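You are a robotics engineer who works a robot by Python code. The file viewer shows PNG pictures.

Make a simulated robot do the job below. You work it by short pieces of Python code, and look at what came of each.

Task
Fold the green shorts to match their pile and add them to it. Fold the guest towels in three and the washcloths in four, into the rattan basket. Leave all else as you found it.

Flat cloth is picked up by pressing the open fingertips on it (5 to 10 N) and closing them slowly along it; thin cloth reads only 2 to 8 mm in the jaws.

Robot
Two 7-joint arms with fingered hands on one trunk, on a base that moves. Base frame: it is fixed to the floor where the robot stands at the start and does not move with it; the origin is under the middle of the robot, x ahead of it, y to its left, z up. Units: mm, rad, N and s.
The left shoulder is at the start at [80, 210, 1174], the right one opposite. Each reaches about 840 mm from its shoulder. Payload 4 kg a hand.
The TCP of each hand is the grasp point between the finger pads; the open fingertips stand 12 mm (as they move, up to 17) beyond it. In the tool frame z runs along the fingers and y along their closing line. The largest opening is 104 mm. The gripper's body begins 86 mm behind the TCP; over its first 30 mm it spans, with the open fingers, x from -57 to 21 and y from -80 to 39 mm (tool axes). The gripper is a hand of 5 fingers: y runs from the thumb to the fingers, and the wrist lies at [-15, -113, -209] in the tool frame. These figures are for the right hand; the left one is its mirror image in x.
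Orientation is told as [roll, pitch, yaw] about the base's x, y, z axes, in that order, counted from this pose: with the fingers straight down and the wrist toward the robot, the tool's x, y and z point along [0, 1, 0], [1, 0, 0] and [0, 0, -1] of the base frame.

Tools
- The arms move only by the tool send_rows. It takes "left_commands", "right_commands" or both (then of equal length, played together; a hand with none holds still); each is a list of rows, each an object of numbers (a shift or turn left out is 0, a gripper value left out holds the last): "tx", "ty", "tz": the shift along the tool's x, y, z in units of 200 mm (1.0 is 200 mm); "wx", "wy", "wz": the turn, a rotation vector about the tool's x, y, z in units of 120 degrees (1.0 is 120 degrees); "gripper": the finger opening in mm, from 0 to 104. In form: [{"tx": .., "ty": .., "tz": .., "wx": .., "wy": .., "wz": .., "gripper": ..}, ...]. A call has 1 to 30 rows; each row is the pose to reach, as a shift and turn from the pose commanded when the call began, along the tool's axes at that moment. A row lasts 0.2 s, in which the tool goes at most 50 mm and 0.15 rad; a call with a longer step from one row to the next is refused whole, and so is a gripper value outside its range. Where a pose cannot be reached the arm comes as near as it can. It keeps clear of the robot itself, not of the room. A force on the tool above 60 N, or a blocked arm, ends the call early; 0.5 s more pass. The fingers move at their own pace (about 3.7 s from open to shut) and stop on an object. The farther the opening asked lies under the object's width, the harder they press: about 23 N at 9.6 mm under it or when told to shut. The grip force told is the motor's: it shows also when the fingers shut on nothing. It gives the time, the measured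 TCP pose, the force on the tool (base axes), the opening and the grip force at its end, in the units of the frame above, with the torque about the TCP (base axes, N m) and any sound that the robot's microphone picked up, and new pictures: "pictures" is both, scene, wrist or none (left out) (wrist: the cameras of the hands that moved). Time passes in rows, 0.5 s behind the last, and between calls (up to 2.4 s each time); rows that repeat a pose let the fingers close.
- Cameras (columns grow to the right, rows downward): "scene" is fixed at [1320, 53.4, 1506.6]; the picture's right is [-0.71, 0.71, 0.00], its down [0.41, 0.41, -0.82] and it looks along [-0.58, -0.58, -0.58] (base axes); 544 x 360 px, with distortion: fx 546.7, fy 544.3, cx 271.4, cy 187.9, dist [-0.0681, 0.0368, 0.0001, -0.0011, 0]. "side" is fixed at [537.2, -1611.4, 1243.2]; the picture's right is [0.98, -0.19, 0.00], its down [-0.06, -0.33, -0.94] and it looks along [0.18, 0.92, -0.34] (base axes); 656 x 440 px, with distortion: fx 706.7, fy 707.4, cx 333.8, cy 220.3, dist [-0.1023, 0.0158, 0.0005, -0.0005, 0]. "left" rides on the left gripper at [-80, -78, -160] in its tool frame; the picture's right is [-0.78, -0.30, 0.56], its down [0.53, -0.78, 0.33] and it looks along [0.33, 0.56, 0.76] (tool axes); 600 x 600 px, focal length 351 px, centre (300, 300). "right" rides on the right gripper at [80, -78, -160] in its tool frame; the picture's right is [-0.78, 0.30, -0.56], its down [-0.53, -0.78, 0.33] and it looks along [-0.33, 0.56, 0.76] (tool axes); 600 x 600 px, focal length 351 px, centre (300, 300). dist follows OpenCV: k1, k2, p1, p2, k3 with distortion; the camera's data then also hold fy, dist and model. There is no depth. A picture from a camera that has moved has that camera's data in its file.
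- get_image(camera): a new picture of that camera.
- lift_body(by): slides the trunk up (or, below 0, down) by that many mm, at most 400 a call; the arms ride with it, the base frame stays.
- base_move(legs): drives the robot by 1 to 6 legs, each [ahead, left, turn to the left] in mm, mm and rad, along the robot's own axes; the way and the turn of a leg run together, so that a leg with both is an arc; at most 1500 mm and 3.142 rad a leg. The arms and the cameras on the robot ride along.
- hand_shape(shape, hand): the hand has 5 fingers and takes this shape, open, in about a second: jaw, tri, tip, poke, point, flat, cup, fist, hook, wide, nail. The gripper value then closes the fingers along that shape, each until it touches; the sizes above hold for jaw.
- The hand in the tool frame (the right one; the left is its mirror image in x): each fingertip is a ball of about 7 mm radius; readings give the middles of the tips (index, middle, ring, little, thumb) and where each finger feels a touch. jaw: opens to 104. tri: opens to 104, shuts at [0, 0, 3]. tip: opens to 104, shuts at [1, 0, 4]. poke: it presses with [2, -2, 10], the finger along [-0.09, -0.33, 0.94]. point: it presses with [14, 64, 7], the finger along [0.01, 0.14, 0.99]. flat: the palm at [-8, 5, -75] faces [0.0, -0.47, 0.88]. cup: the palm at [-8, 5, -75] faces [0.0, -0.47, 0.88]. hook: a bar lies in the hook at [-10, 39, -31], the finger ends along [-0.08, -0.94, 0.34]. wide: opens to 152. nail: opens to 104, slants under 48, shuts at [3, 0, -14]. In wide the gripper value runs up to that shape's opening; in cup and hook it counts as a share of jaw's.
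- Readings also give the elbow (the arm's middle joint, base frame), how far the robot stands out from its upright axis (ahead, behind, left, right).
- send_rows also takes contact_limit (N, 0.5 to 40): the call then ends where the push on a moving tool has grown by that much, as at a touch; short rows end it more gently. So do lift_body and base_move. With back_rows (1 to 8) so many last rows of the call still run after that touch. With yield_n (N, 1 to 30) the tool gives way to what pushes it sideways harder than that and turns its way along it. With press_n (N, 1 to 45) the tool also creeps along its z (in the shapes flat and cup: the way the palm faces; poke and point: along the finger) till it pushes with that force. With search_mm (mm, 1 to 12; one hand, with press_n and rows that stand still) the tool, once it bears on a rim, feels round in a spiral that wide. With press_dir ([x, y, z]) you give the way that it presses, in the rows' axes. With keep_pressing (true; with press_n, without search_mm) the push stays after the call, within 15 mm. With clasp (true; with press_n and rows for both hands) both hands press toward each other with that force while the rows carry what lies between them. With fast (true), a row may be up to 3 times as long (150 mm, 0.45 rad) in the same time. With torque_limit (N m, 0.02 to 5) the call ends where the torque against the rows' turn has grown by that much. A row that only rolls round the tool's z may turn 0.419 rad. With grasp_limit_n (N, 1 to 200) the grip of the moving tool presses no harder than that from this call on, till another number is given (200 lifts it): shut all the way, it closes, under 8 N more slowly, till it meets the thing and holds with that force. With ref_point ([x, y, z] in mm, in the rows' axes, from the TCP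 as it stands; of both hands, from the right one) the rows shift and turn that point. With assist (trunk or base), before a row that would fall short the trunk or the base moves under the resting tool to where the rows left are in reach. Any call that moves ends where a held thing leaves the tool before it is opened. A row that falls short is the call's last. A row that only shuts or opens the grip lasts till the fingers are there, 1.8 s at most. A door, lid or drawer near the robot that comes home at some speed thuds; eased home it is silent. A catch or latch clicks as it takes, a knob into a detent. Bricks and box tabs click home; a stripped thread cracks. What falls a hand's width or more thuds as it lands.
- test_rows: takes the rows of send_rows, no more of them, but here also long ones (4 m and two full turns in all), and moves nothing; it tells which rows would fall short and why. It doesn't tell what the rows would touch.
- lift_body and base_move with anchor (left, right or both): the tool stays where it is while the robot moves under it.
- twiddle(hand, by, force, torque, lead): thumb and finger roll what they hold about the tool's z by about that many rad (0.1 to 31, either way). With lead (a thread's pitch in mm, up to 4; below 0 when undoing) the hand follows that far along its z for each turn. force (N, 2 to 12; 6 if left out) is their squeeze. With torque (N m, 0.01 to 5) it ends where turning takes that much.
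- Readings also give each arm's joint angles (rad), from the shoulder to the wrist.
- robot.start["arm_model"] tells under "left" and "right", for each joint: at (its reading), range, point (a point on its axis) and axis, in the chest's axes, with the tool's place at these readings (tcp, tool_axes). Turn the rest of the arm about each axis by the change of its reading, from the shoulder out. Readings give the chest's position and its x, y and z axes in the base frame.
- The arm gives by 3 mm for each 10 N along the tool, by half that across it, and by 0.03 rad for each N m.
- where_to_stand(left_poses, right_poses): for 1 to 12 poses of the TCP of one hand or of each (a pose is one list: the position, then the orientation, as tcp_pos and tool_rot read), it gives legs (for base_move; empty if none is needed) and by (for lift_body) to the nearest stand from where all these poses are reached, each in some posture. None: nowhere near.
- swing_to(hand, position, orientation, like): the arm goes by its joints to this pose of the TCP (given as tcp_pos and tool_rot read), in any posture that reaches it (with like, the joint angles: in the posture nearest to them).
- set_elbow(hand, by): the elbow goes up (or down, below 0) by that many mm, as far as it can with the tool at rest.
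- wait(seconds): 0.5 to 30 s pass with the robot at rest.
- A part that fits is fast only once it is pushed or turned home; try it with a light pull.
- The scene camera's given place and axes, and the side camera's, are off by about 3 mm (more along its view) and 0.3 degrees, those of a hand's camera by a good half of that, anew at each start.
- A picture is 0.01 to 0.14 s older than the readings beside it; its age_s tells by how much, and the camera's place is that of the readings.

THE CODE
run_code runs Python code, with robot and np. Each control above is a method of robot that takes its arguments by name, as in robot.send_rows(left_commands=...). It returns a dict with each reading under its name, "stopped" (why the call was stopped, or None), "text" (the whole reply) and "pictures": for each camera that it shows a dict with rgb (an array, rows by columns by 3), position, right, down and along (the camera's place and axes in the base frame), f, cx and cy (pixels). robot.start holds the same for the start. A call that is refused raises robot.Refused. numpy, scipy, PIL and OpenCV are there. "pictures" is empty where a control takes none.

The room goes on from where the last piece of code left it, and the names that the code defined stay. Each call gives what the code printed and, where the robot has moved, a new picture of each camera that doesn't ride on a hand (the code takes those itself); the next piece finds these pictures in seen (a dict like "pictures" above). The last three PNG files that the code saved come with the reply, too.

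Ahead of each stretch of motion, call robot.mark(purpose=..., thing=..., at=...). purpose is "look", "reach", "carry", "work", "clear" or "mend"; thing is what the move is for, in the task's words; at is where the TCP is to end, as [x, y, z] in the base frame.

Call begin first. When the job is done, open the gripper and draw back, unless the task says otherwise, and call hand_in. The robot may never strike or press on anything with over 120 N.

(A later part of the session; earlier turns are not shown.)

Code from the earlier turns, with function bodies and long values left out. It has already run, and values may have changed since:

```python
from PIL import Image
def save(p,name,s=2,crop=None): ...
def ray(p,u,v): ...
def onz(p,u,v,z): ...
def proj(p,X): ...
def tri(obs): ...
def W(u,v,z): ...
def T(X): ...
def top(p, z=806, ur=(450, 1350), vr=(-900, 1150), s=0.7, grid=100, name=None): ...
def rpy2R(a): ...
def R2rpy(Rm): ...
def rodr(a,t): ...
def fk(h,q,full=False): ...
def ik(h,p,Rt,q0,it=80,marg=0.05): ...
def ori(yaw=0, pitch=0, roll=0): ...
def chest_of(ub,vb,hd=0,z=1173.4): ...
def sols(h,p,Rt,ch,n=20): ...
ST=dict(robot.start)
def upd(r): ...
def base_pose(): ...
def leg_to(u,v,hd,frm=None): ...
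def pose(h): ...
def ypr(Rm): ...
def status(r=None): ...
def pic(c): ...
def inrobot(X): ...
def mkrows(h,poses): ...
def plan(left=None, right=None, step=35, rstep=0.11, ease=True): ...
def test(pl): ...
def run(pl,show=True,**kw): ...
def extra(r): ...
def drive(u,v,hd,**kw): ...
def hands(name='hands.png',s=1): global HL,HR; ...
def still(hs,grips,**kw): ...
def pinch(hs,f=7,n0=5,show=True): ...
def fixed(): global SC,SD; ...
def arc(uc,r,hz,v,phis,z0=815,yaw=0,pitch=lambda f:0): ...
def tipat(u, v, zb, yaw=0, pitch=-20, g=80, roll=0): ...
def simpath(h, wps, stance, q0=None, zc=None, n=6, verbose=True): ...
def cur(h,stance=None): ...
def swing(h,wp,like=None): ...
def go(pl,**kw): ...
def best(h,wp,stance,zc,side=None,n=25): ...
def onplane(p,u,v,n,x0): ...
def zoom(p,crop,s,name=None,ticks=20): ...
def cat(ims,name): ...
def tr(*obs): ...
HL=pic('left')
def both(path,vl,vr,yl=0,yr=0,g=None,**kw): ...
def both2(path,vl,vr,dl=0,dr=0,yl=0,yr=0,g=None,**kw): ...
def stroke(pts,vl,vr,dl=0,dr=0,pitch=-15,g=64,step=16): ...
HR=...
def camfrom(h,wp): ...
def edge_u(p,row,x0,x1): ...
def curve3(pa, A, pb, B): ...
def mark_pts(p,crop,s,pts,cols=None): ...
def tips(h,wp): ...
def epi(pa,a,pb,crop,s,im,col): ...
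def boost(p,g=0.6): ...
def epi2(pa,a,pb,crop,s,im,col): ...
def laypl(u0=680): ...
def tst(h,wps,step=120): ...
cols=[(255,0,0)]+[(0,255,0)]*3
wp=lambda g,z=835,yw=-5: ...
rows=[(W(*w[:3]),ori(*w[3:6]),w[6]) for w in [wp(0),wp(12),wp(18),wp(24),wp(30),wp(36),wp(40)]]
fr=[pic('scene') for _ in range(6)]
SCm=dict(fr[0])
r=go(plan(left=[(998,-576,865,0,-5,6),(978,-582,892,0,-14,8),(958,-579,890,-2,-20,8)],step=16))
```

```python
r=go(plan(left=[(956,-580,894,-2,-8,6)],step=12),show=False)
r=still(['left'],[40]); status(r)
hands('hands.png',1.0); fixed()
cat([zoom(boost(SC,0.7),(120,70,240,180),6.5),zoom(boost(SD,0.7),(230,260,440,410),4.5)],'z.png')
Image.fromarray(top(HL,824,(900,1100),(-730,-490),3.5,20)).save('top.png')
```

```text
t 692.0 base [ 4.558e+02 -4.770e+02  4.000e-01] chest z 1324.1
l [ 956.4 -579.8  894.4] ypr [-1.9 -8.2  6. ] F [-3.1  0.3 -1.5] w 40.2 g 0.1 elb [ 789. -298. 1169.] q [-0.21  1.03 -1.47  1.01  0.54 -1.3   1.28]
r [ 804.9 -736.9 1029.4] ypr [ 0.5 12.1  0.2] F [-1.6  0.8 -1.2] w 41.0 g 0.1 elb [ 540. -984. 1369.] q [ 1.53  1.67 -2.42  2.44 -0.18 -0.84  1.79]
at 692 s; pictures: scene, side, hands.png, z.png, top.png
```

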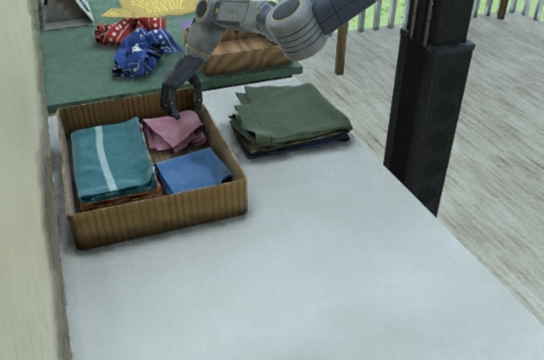

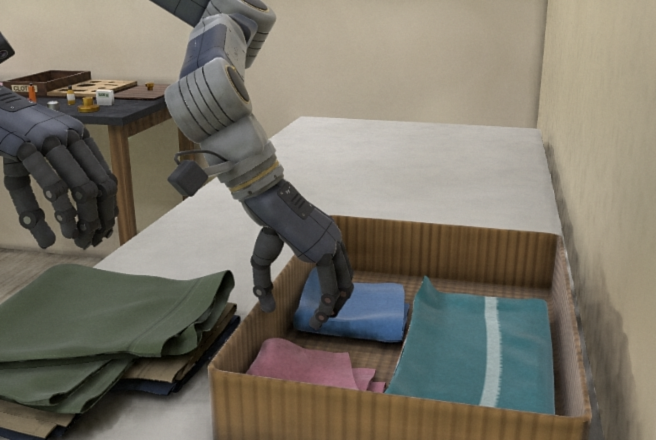

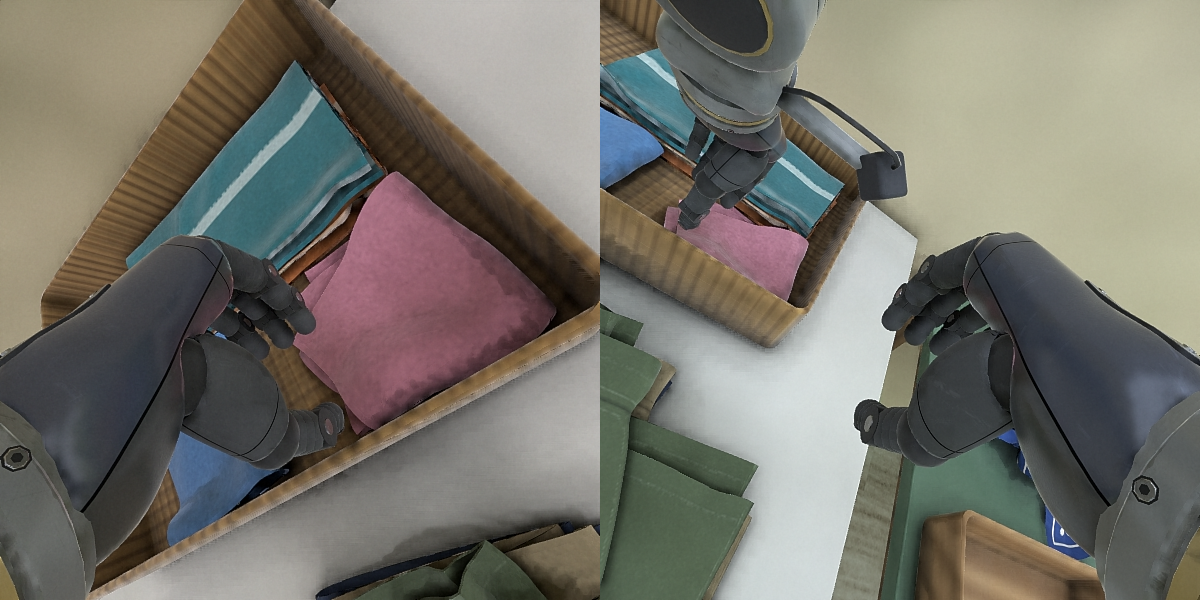

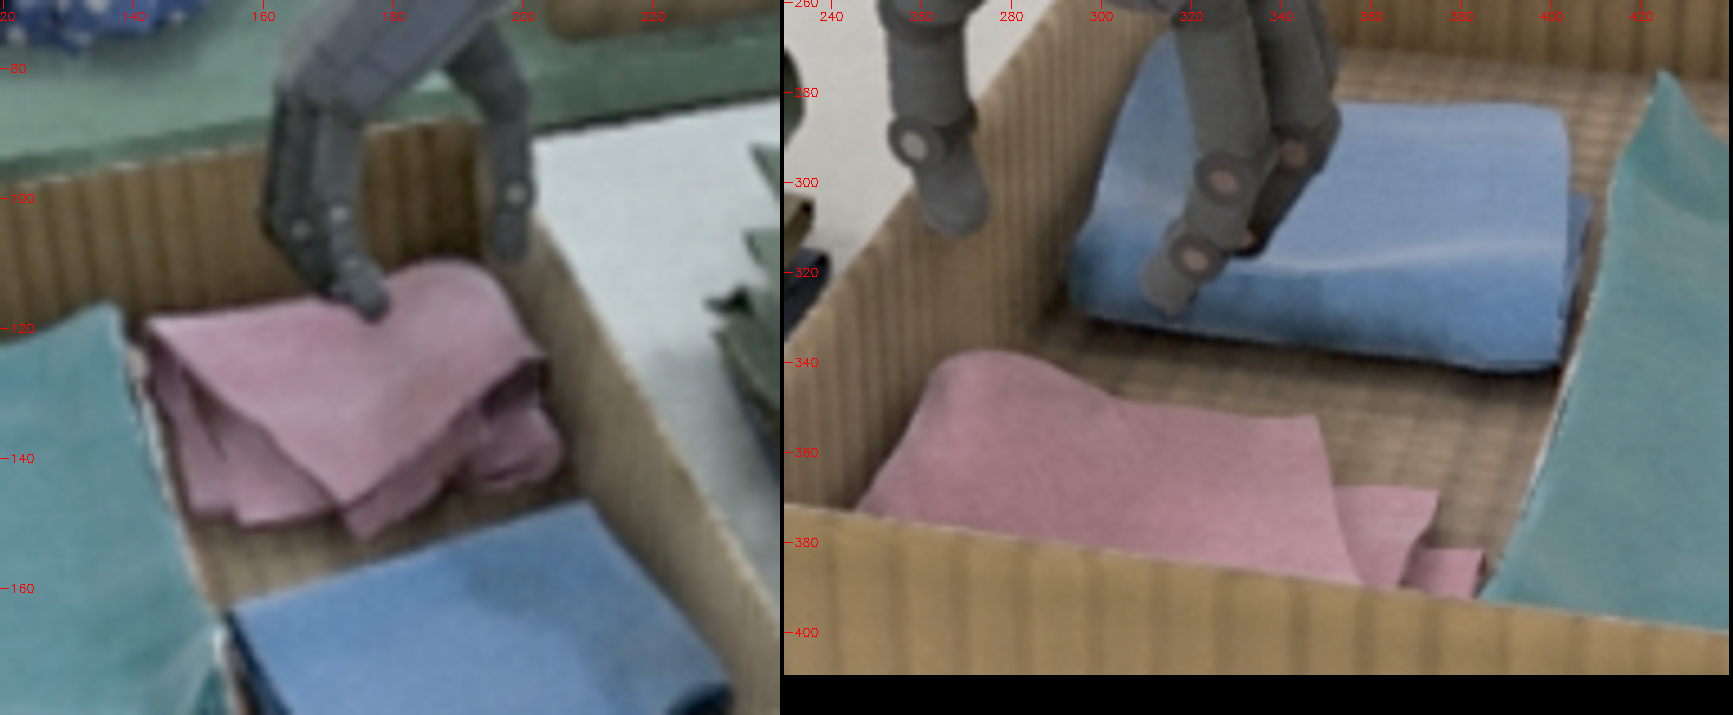

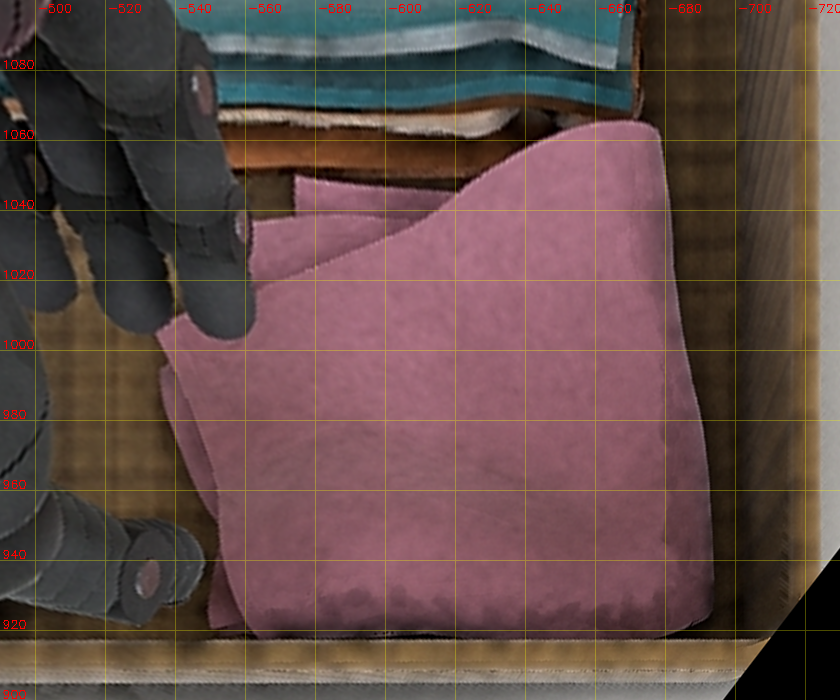

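```python
fr=[pic('scene') for _ in range(6)]; SCm=dict(fr[0]); SCm['rgb']=np.mean([f['rgb'] for f in fr],0).astype(np.uint8)
cat([zoom(boost(SCm,0.6),(135,100,215,160),11,ticks=10),zoom(boost(HL,0.6),(270,240,400,450),3.5,ticks=10)],'z.png')
print('outer',tr((SC,172,147),(SD,347,352),(HL,294,345)))
print('inner',tr((SC,175,152),(HL,299,361)))
print('low inner',tr((SC,157,150),(SD,374,369)),'bottom',tr((SC,149,148),(SD,384,382),(HL,304,272)))
print('fold far',tr((SC,142,118),(HL,396,172)),'tube',tr((SC,203,126),(SD,272,338)),tr((SC,203,126),(HL,365,425)))
print('low near',tr((SC,205,138),(HL,358,434)))
```

```text
outer ([1007.0, -538.0, 827.0], [4.2, 1.0, 4.9])
inner ([999.0, -529.0, 816.0], [6.9, 6.9])
low inner ([1044.0, -555.0, 819.0], [1.2, 1.2]) bottom ([1058.0, -572.0, 816.0], [3.7, 1.2, 3.0])
fold far ([1054.0, -679.0, 843.0], [4.7, 4.7]) tube ([926.0, -570.0, 852.0], [2.3, 2.3]) ([921.0, -573.0, 852.0], [1.6, 1.6])
low near ([922.0, -554.0, 828.0], [2.5, 2.5])
at 692 s; pictures: z.png
```

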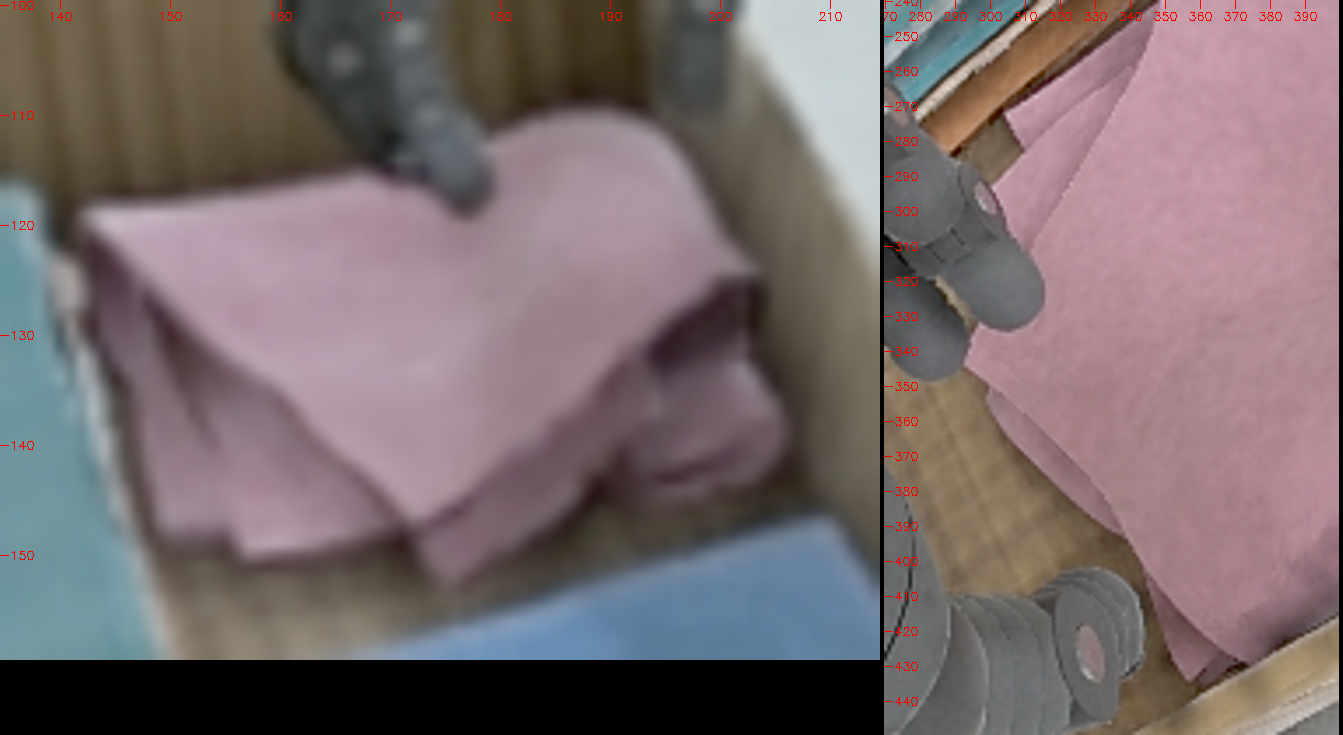

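```python
robot.mark(purpose='mend',thing='pink washcloth',at=W(1031,-539,827).tolist())
r=go(plan(left=[(980,-548,885,0,-6,5,0),(989,-540,858,0,-5,5,0),(989,-540,830,0,-5,5,0)],step=12),show=False)
r=still(['left'],[None]*3,press_n=4); status(r)
z0=T(ST['left_tcp_pos'])[2]
hands('hands.png',1.0); fixed()
cat([zoom(boost(SC,0.7),(120,70,240,180),6.5),zoom(boost(SD,0.7),(230,260,440,410),4.5)],'z.png')
print([ (k,ST[k]) for k in ST if 'touch' in k and 'left' in k])
```

```text
t 695.5 base [ 4.558e+02 -4.770e+02  4.000e-01] chest z 1323.5
l [ 988.7 -539.4  824.8] ypr [-0.  -4.7  5.3] F [-2.5 -0.3 -0.2] w 0.0 g 22.6 elb [ 776. -285. 1147.] q [-0.17  0.94 -1.54  0.85  0.44 -1.07  1.33]
r [ 804.8 -736.9 1029.4] ypr [ 0.5 12.2  0.2] F [-1.6  0.8 -1.1] w 41.0 g 0.0 elb [ 540. -984. 1369.] q [ 1.54  1.67 -2.42  2.44 -0.18 -0.84  1.79]
[('left_touch', [None, None, None, None, [-4.1, -33.9, 12.9]])]
at 696 s; pictures: scene, side, hands.png, z.png
```

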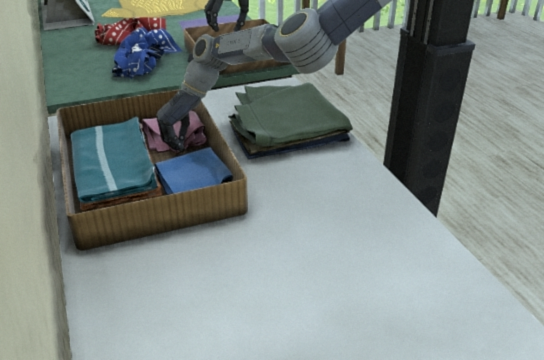

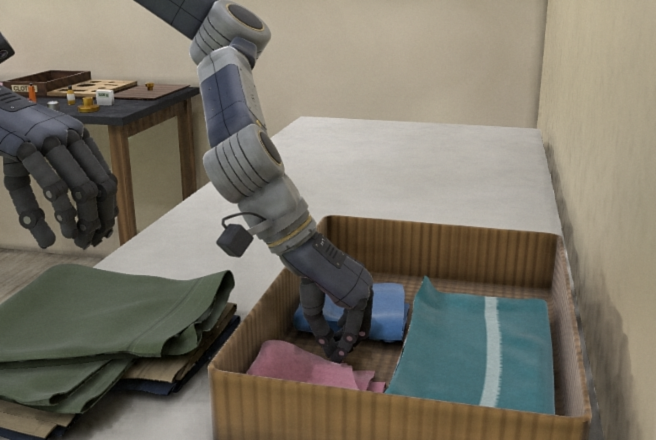

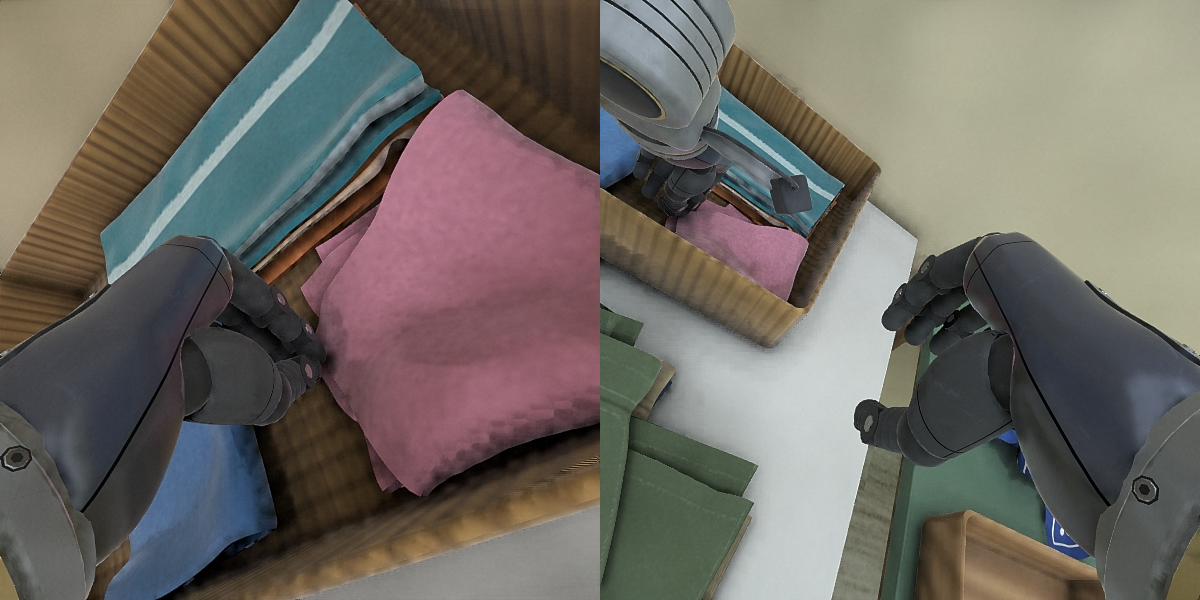

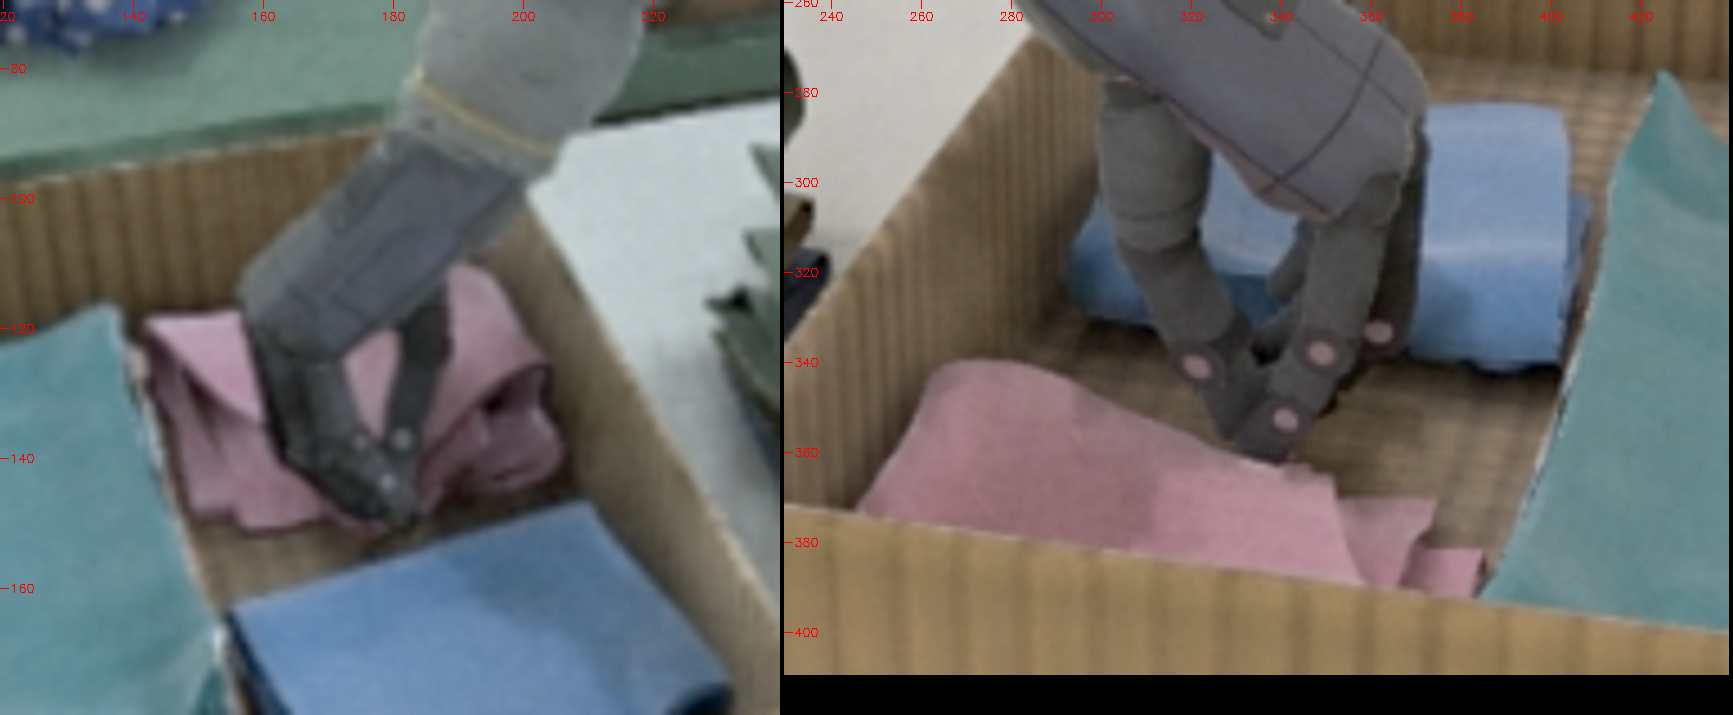

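```python
p=T(ST['left_tcp_pos'])
rows=[(W(p[0]+d,p[1],p[2]),ori(0,-5,5),None) for d in (0,0,3,8,13,18,22)]
r=upd(robot.send_rows(left_commands=mkrows('left',rows),press_n=4)); status(r)
hands('hands.png',1.0); fixed()
cat([zoom(boost(SC,0.7),(120,70,240,180),6.5),zoom(boost(SD,0.7),(230,260,440,410),4.5)],'z.png')
Image.fromarray(top(HL,820,(900,1100),(-730,-490),3.5,20)).save('top.png')
```

```text
t 697.3 base [ 4.558e+02 -4.770e+02  4.000e-01] chest z 1323.5
l [1009.6 -539.   821.2] ypr [-0.1 -4.9  4.8] F [-4.   1.6  4.7] w 0.0 g 22.8 elb [ 777. -295. 1150.] q [-0.21  0.96 -1.5   0.73  0.48 -0.99  1.26]
r [ 804.4 -737.  1029.5] ypr [ 0.5 12.2  0.2] F [-1.5  0.8 -1.1] w 41.0 g 0.1 elb [ 541. -984. 1369.] q [ 1.53  1.67 -2.42  2.44 -0.18 -0.84  1.79]
at 697 s; pictures: scene, side, hands.png, z.png, top.png
```

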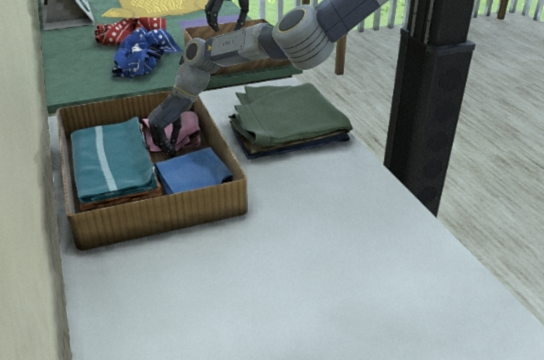

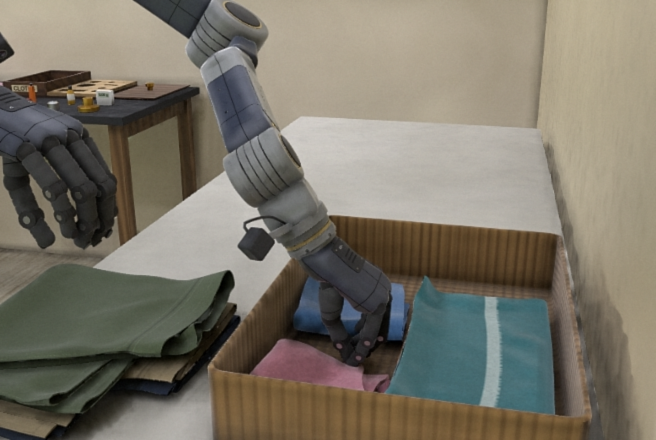

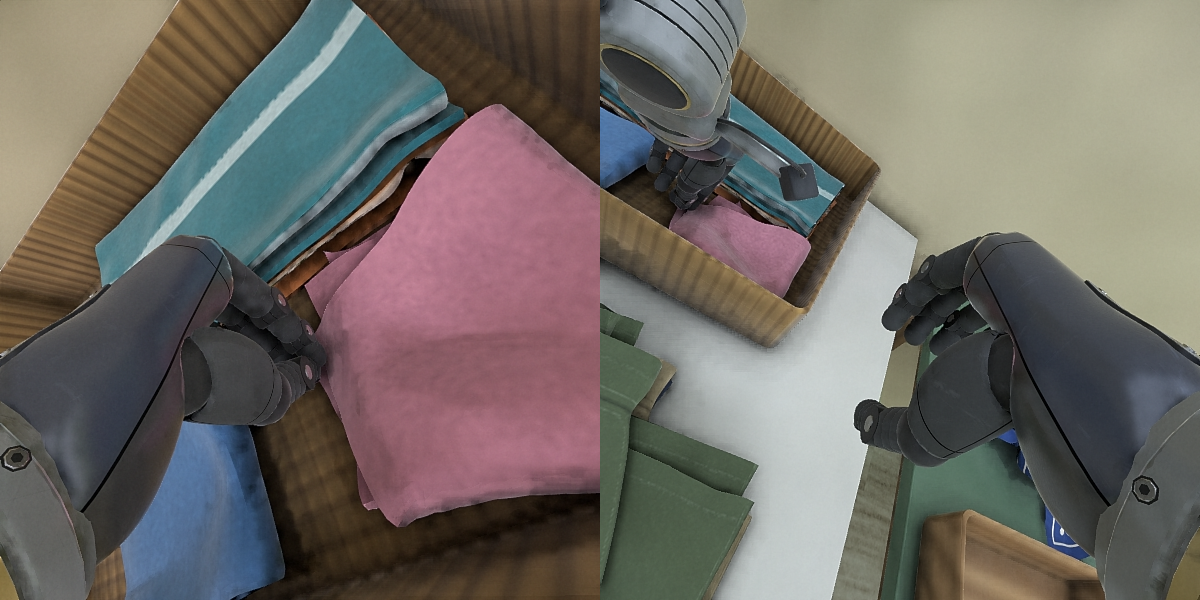

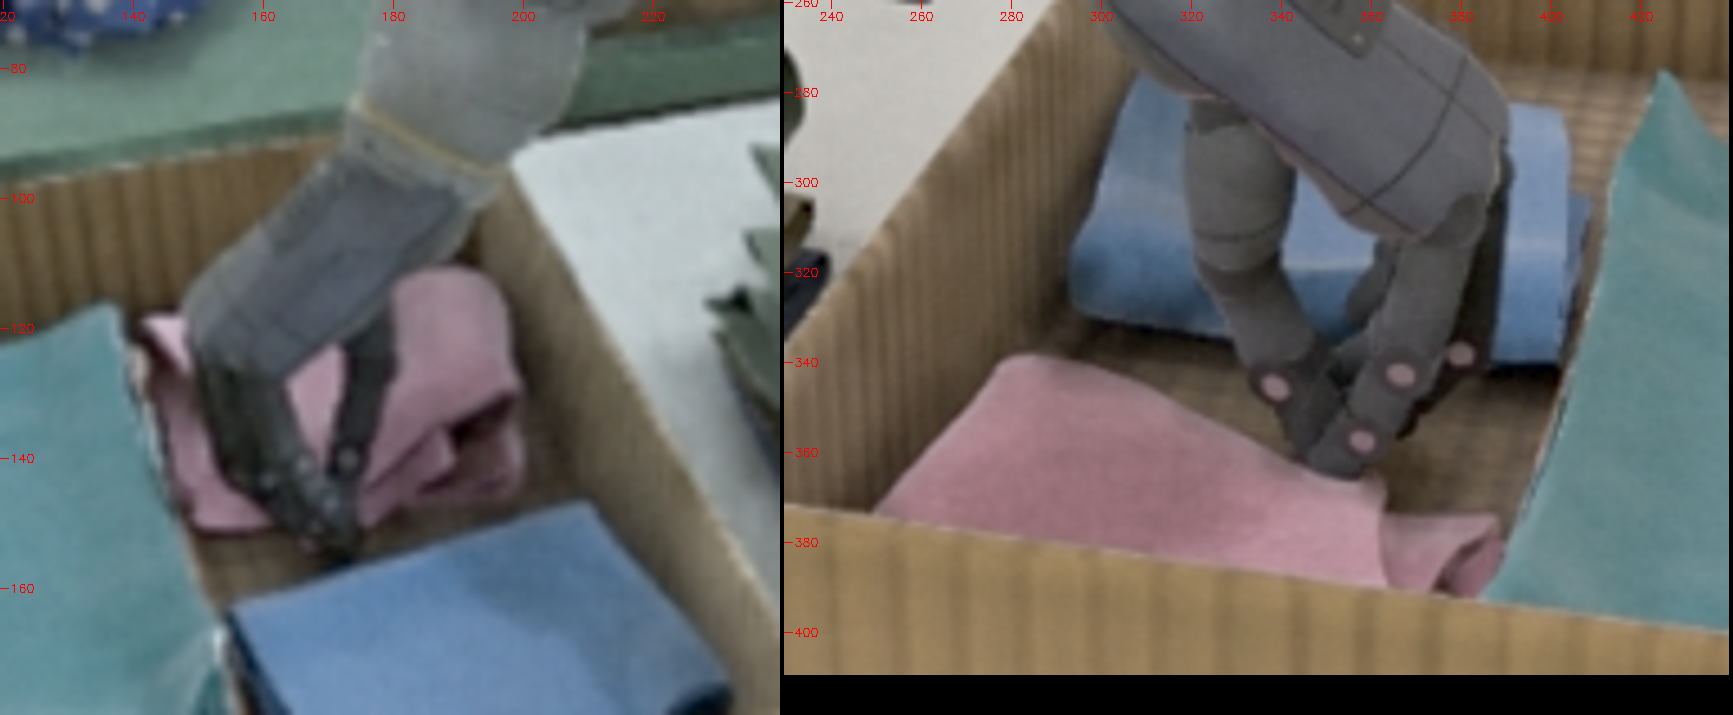

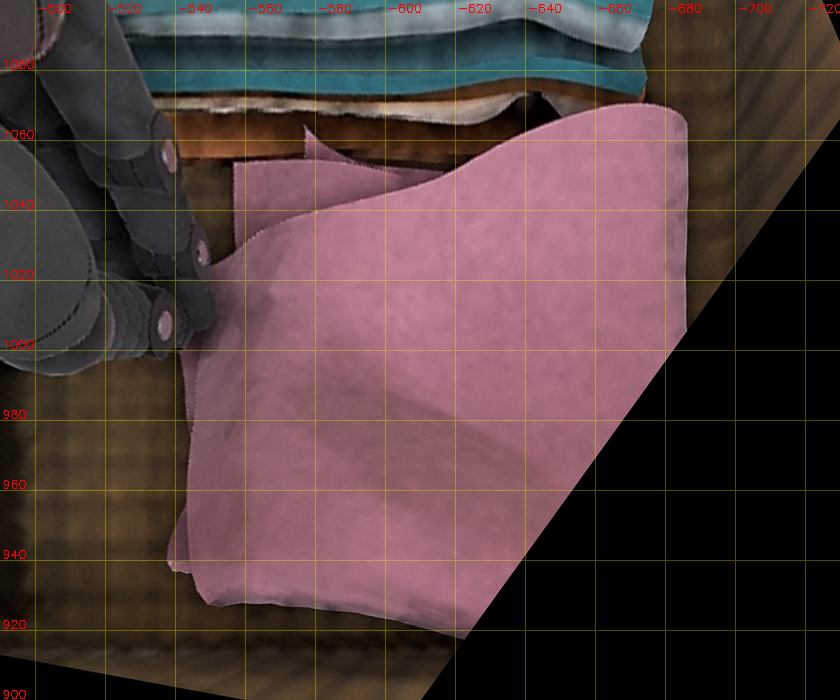

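```python
robot.mark(purpose='mend',thing='pink washcloth',at=W(994,-551,824).tolist())
r=go(plan(left=[(1008,-540,845,0,-3,5,0),(1001,-546,862,0,0,4,36)],step=14),show=False)
r=still(['left'],[36]);
hands('hands.png',1.0); fixed()
PP=(994,-551,826,0,2,4,36); tp=tips('left',PP)
cat([mark_pts(boost(HL,0.7),(270,180,560,560),2.2,tp,cols),mark_pts(boost(SD,0.7),(240,290,420,410),4.5,tp,cols)],'z.png')
Image.fromarray(top(HL,820,(900,1100),(-730,-490),3.5,20)).save('top.png'); status()
```

```text
t 699.0 base [ 4.558e+02 -4.770e+02  4.000e-01] chest z 1323.5
l [1001.8 -545.5  860. ] ypr [ 0.2 -0.1  4.2] F [-4.   0.3 -1.2] w 34.7 g 0.0 elb [ 780. -275. 1152.] q [-0.13  0.96 -1.53  0.95  0.35 -1.12  1.38]
r [ 804.9 -736.9 1029.4] ypr [ 0.5 12.1  0.2] F [-0.3  0.3 -0.6] w 41.0 g 0.0 elb [ 540. -984. 1369.] q [ 1.54  1.67 -2.42  2.44 -0.18 -0.84  1.79]
at 699 s; pictures: scene, side, hands.png, z.png, top.png
```

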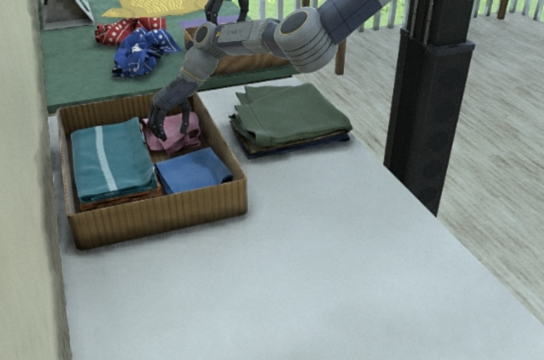

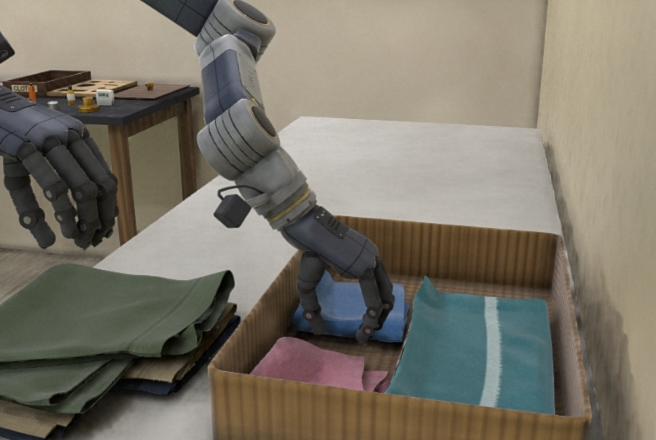

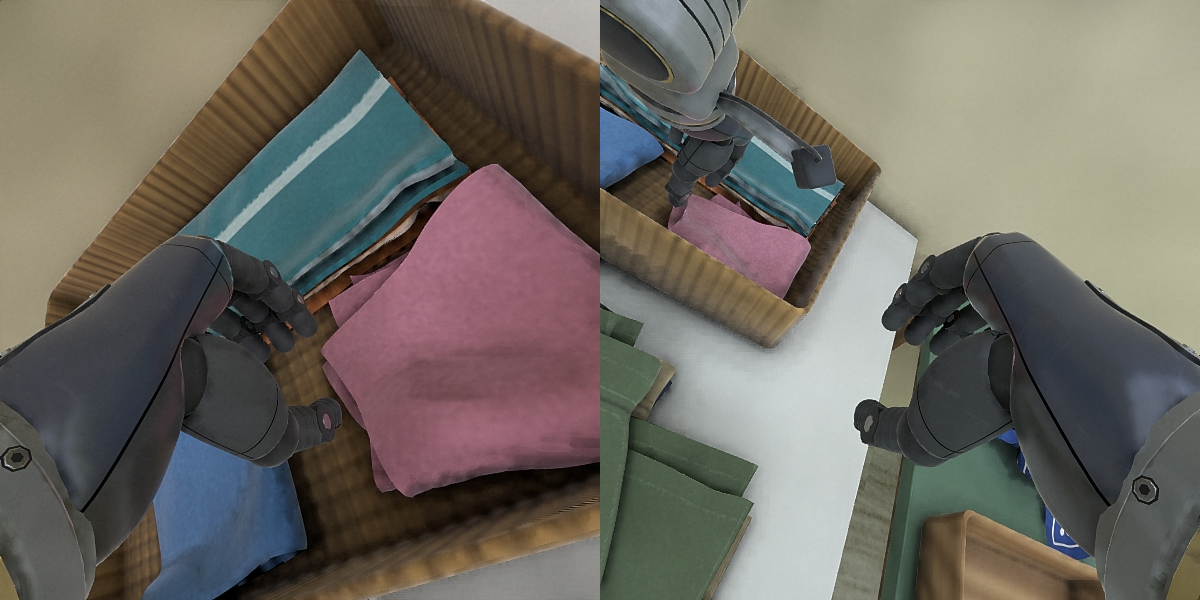

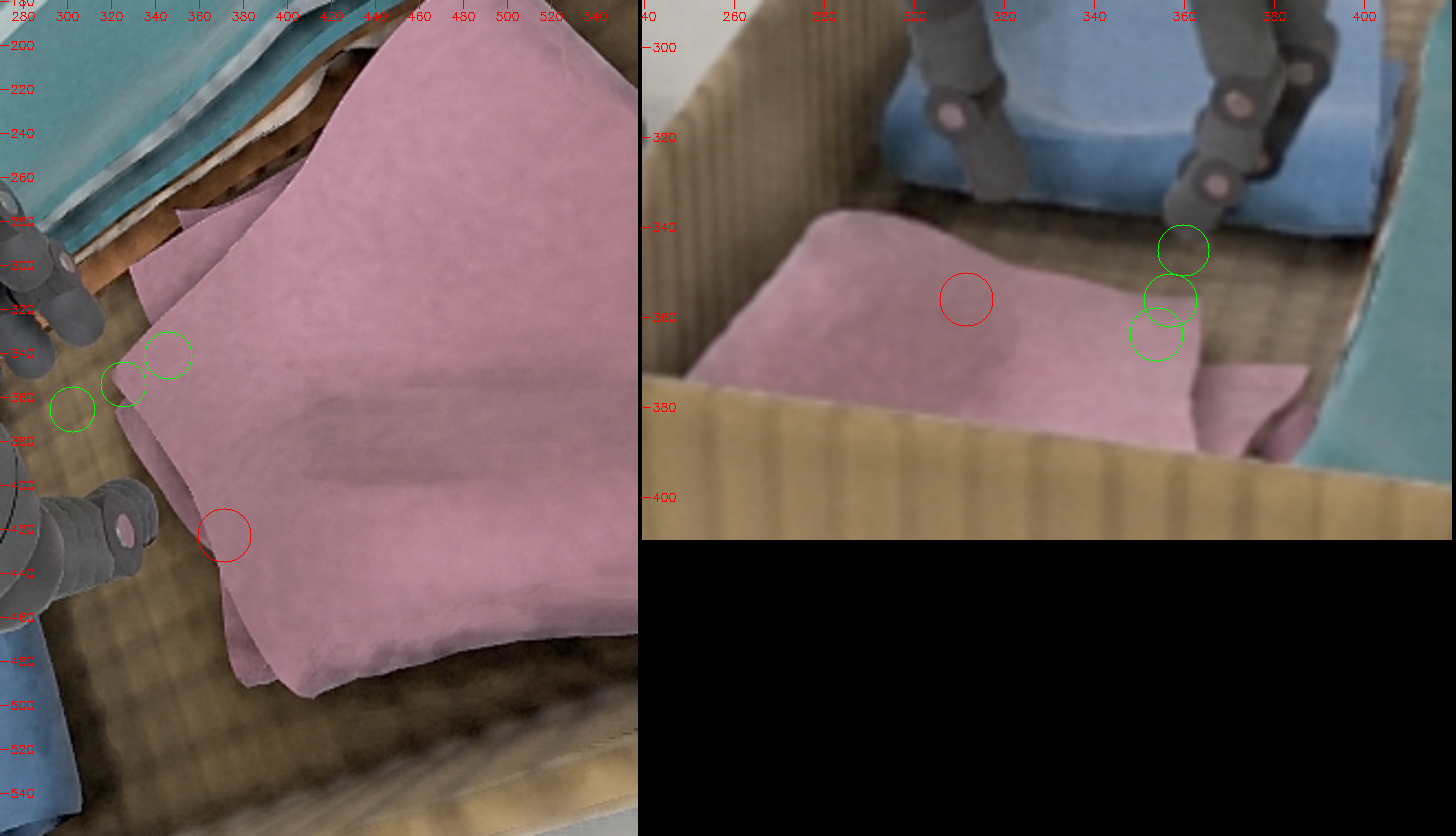

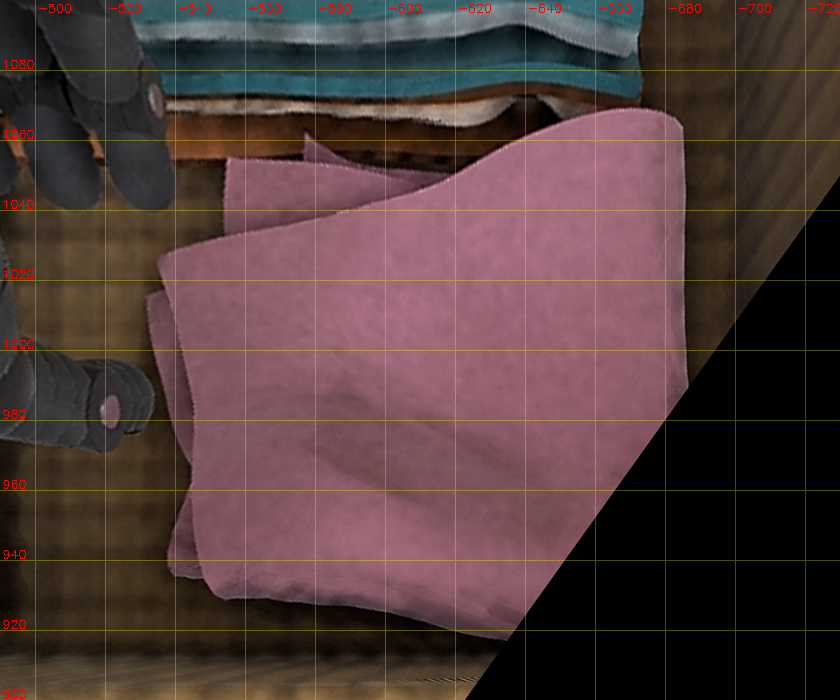

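```python
r=go(plan(left=[(994,-554,846,12,2,4,36),(994,-554,832,13,2,4,36)],step=14),show=False)
r=pinch(['left'],f=6,n0=3)
robot.mark(purpose='mend',thing='pink washcloth',at=W(995,-600,935).tolist())
r=go(plan(left=[(995,-562,860,10,2,5),(995,-585,910,6,2,5),(995,-605,945,4,2,5)],step=18))
hands('hands.png',1.0); fixed()
cat([zoom(boost(SC,0.7),(120,50,240,180),6),zoom(boost(SD,0.7),(230,230,440,410),4.3)],'z.png')
```

```text
pressed [([993.9, -554.7, 830.4], 4.1)] None
t 704.8 base [ 4.558e+02 -4.770e+02  4.000e-01] chest z 1323.3
l [ 994.4 -554.4  825.5] ypr [12.9  2.1  3.6] F [-3.2  1.3  6. ] w 12.5 g 23.3 elb [ 768. -320. 1143.] q [-0.32  0.93 -1.49  0.73  0.31 -1.16  1.63]
r [ 804.5 -736.8 1029.5] ypr [ 0.5 12.2  0.2] F [-0.4 -0.2  0.2] w 41.0 g 0.1 elb [ 541. -984. 1369.] q [ 1.53  1.67 -2.42  2.44 -0.18 -0.84  1.79]
  | left_mean force: [-1.6, 1.71, 5.46]
  | right_mean force: [-0.32, -0.01, 0.22]
  | left joints allow a turn about the tool's z of: [1.047, -0.524]
t 707.6 base [ 4.558e+02 -4.770e+02  4.000e-01] chest z 1324.0
l [ 995.7 -604.2  941.6] ypr [4.2 1.5 5.1] F [-1.7  1.4 -1.8] w 10.9 g 23.1 elb [ 793. -327. 1186.] q [-0.32  1.1  -1.41  0.93  0.41 -1.36  1.41]
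r [ 804.9 -736.9 1029.4] ypr [ 0.5 12.1  0.2] F [ 0.6 -0.2  0.1] w 41.0 g 0.0 elb [ 540. -984. 1369.] q [ 1.53  1.67 -2.42  2.44 -0.18 -0.84  1.79]
  | left joints allow a turn about the tool's z of: [1.92, -0.698]
at 708 s; pictures: scene, side, hands.png, z.png
```

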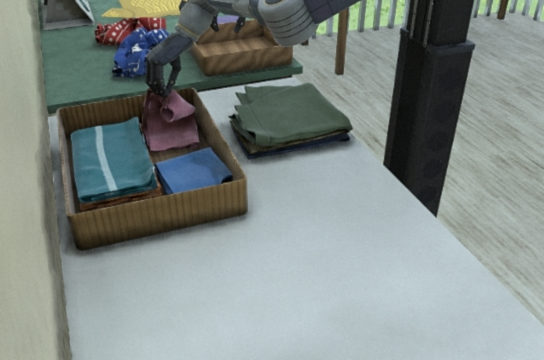

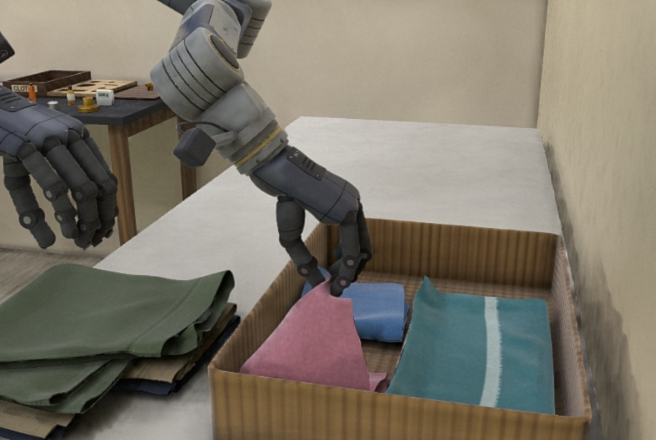

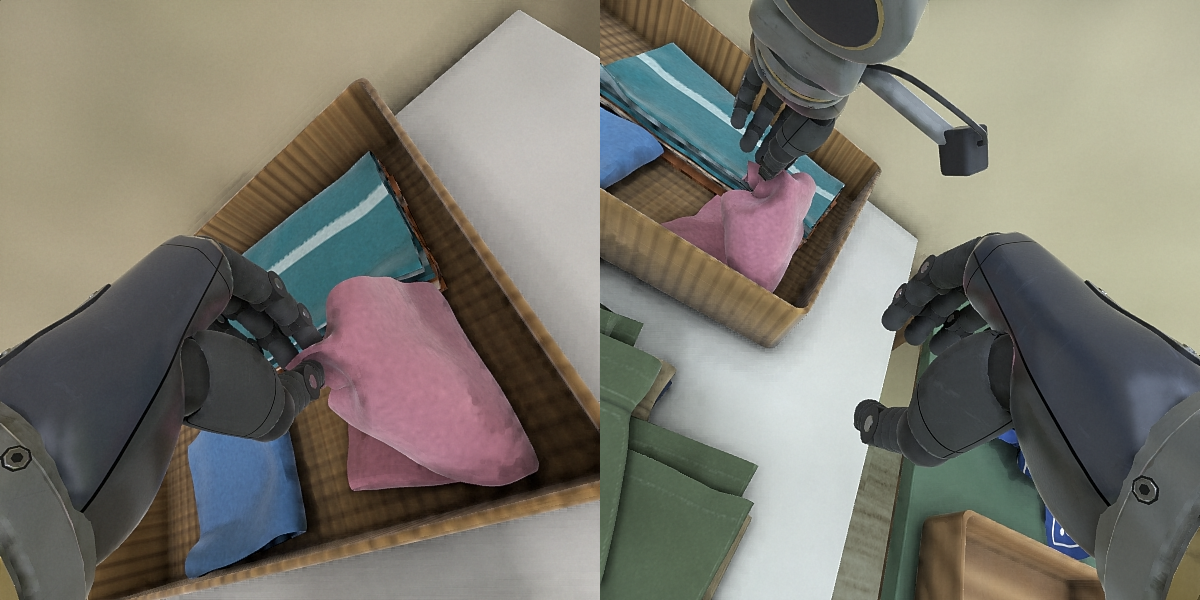

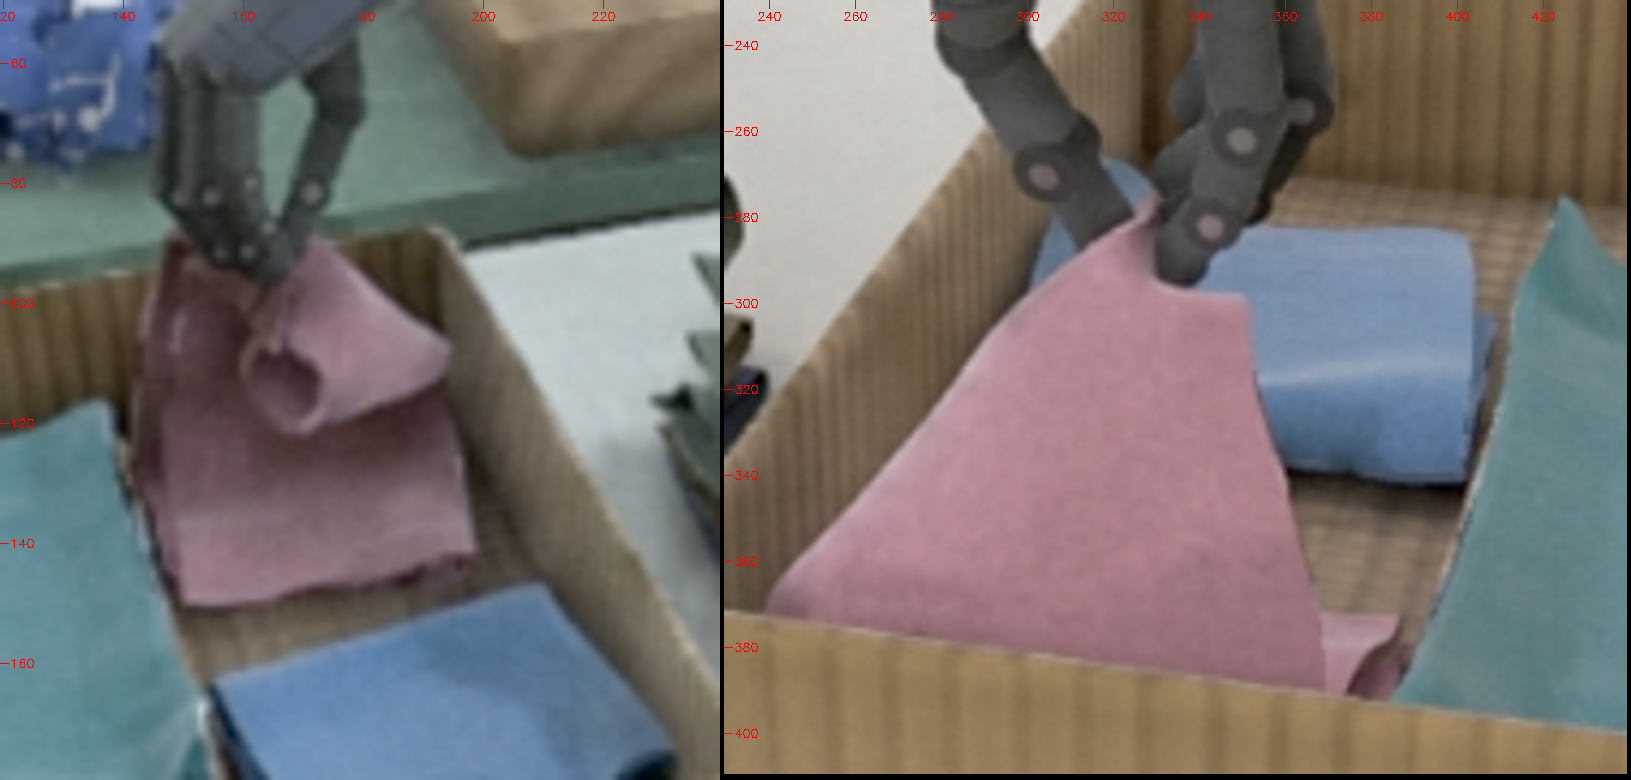

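```python
robot.mark(purpose='mend',thing='pink washcloth',at=W(800,120,1200).tolist())
pl=plan(left=[(992,-610,1020,0,6,3),(985,-600,1120,0,12,0),(975,-570,1200,0,18,0),(915,-420,1210,0,18,0)],step=35)
r=go(pl)
if r is not None and not r.get('stopped'):
    hands('hands.png',1.0); fixed()
```

```text
t 711.0 base [ 4.558e+02 -4.770e+02  4.000e-01] chest z 1323.7
l [ 914.  -419.7 1209.7] ypr [-0.  18.1  0. ] F [-1.   3.4 -0.3] w 10.1 g 23.2 elb [ 794. -129. 1266.] q [ 0.41  1.4  -1.24  2.15  0.58 -1.88  1.33]
r [ 805.1 -736.8 1029.3] ypr [ 0.5 12.1  0.2] F [0.2 0.2 0. ] w 41.0 g 0.1 elb [ 540. -984. 1369.] q [ 1.54  1.67 -2.42  2.44 -0.18 -0.83  1.79]
  | left joints allow a turn about the tool's z of: [3.665, -1.047]
at 712 s; pictures: scene, side, hands.png
```

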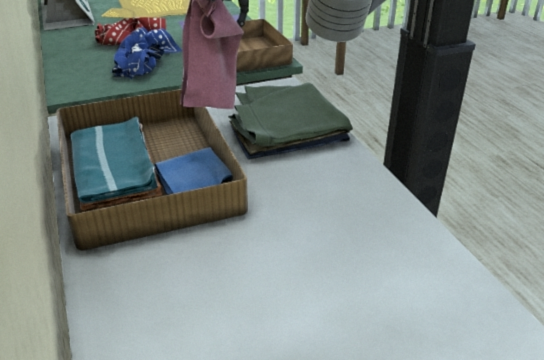

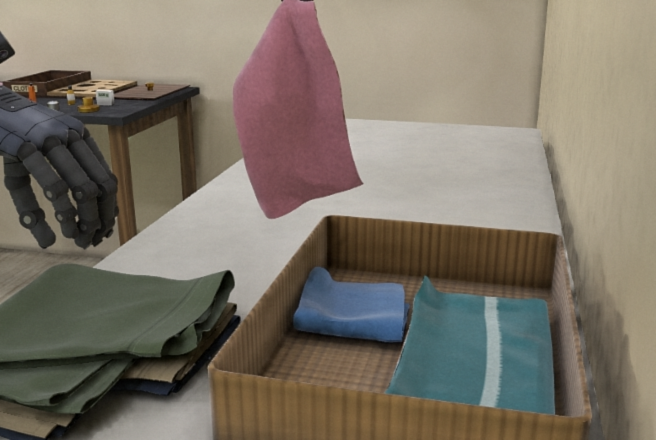

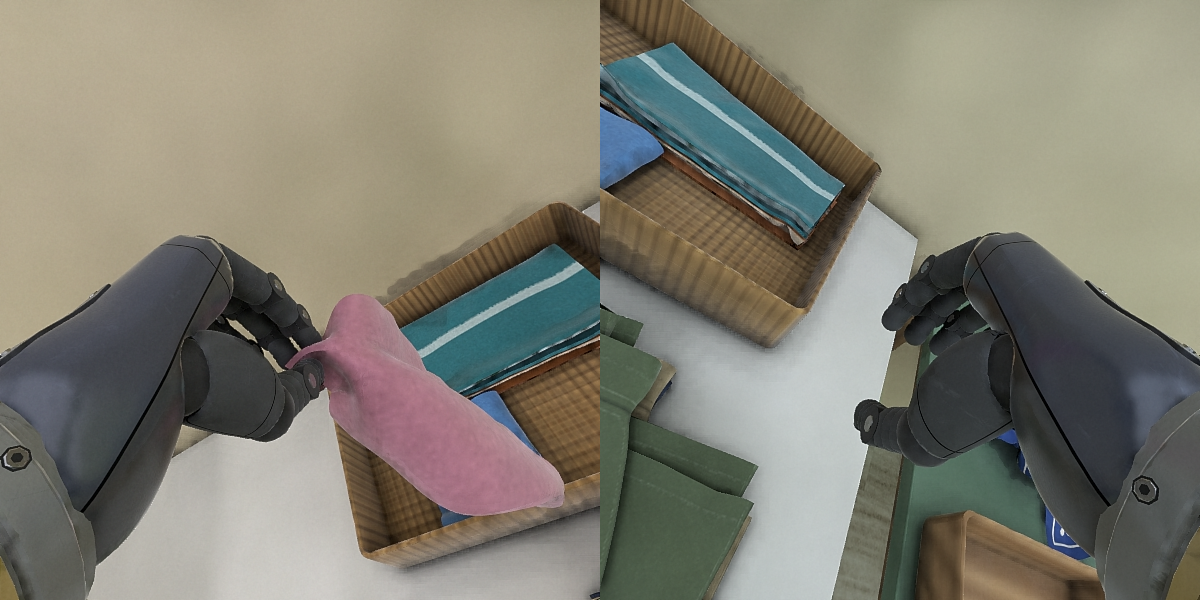

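```python
drive(360,90,0)
hands('hands.png',1.0); fixed()
cat([zoom(boost(SC,0.7),(300,0,500,300),3),zoom(boost(SD,0.7),(250,0,410,200),4.5)],'z.png')
```

```text
t 717.7 base [ 3.587e+02  7.680e+01 -1.000e-01] chest z 1323.7
l [ 816.   128.9 1210.1] ypr [-0.6 18.1 -0. ] F [-0.2  1.8 -1.1] w 10.1 g 22.9 elb [ 699.  420. 1266.] q [ 0.41  1.4  -1.24  2.14  0.58 -1.88  1.33]
r [ 703.3 -186.5 1029.7] ypr [-0.1 12.1  0.1] F [-0.8  0.4  0.2] w 41.0 g 0.1 elb [ 435. -432. 1369.] q [ 1.54  1.67 -2.42  2.44 -0.18 -0.83  1.79]
at 718 s; pictures: scene, side, hands.png, z.png
```

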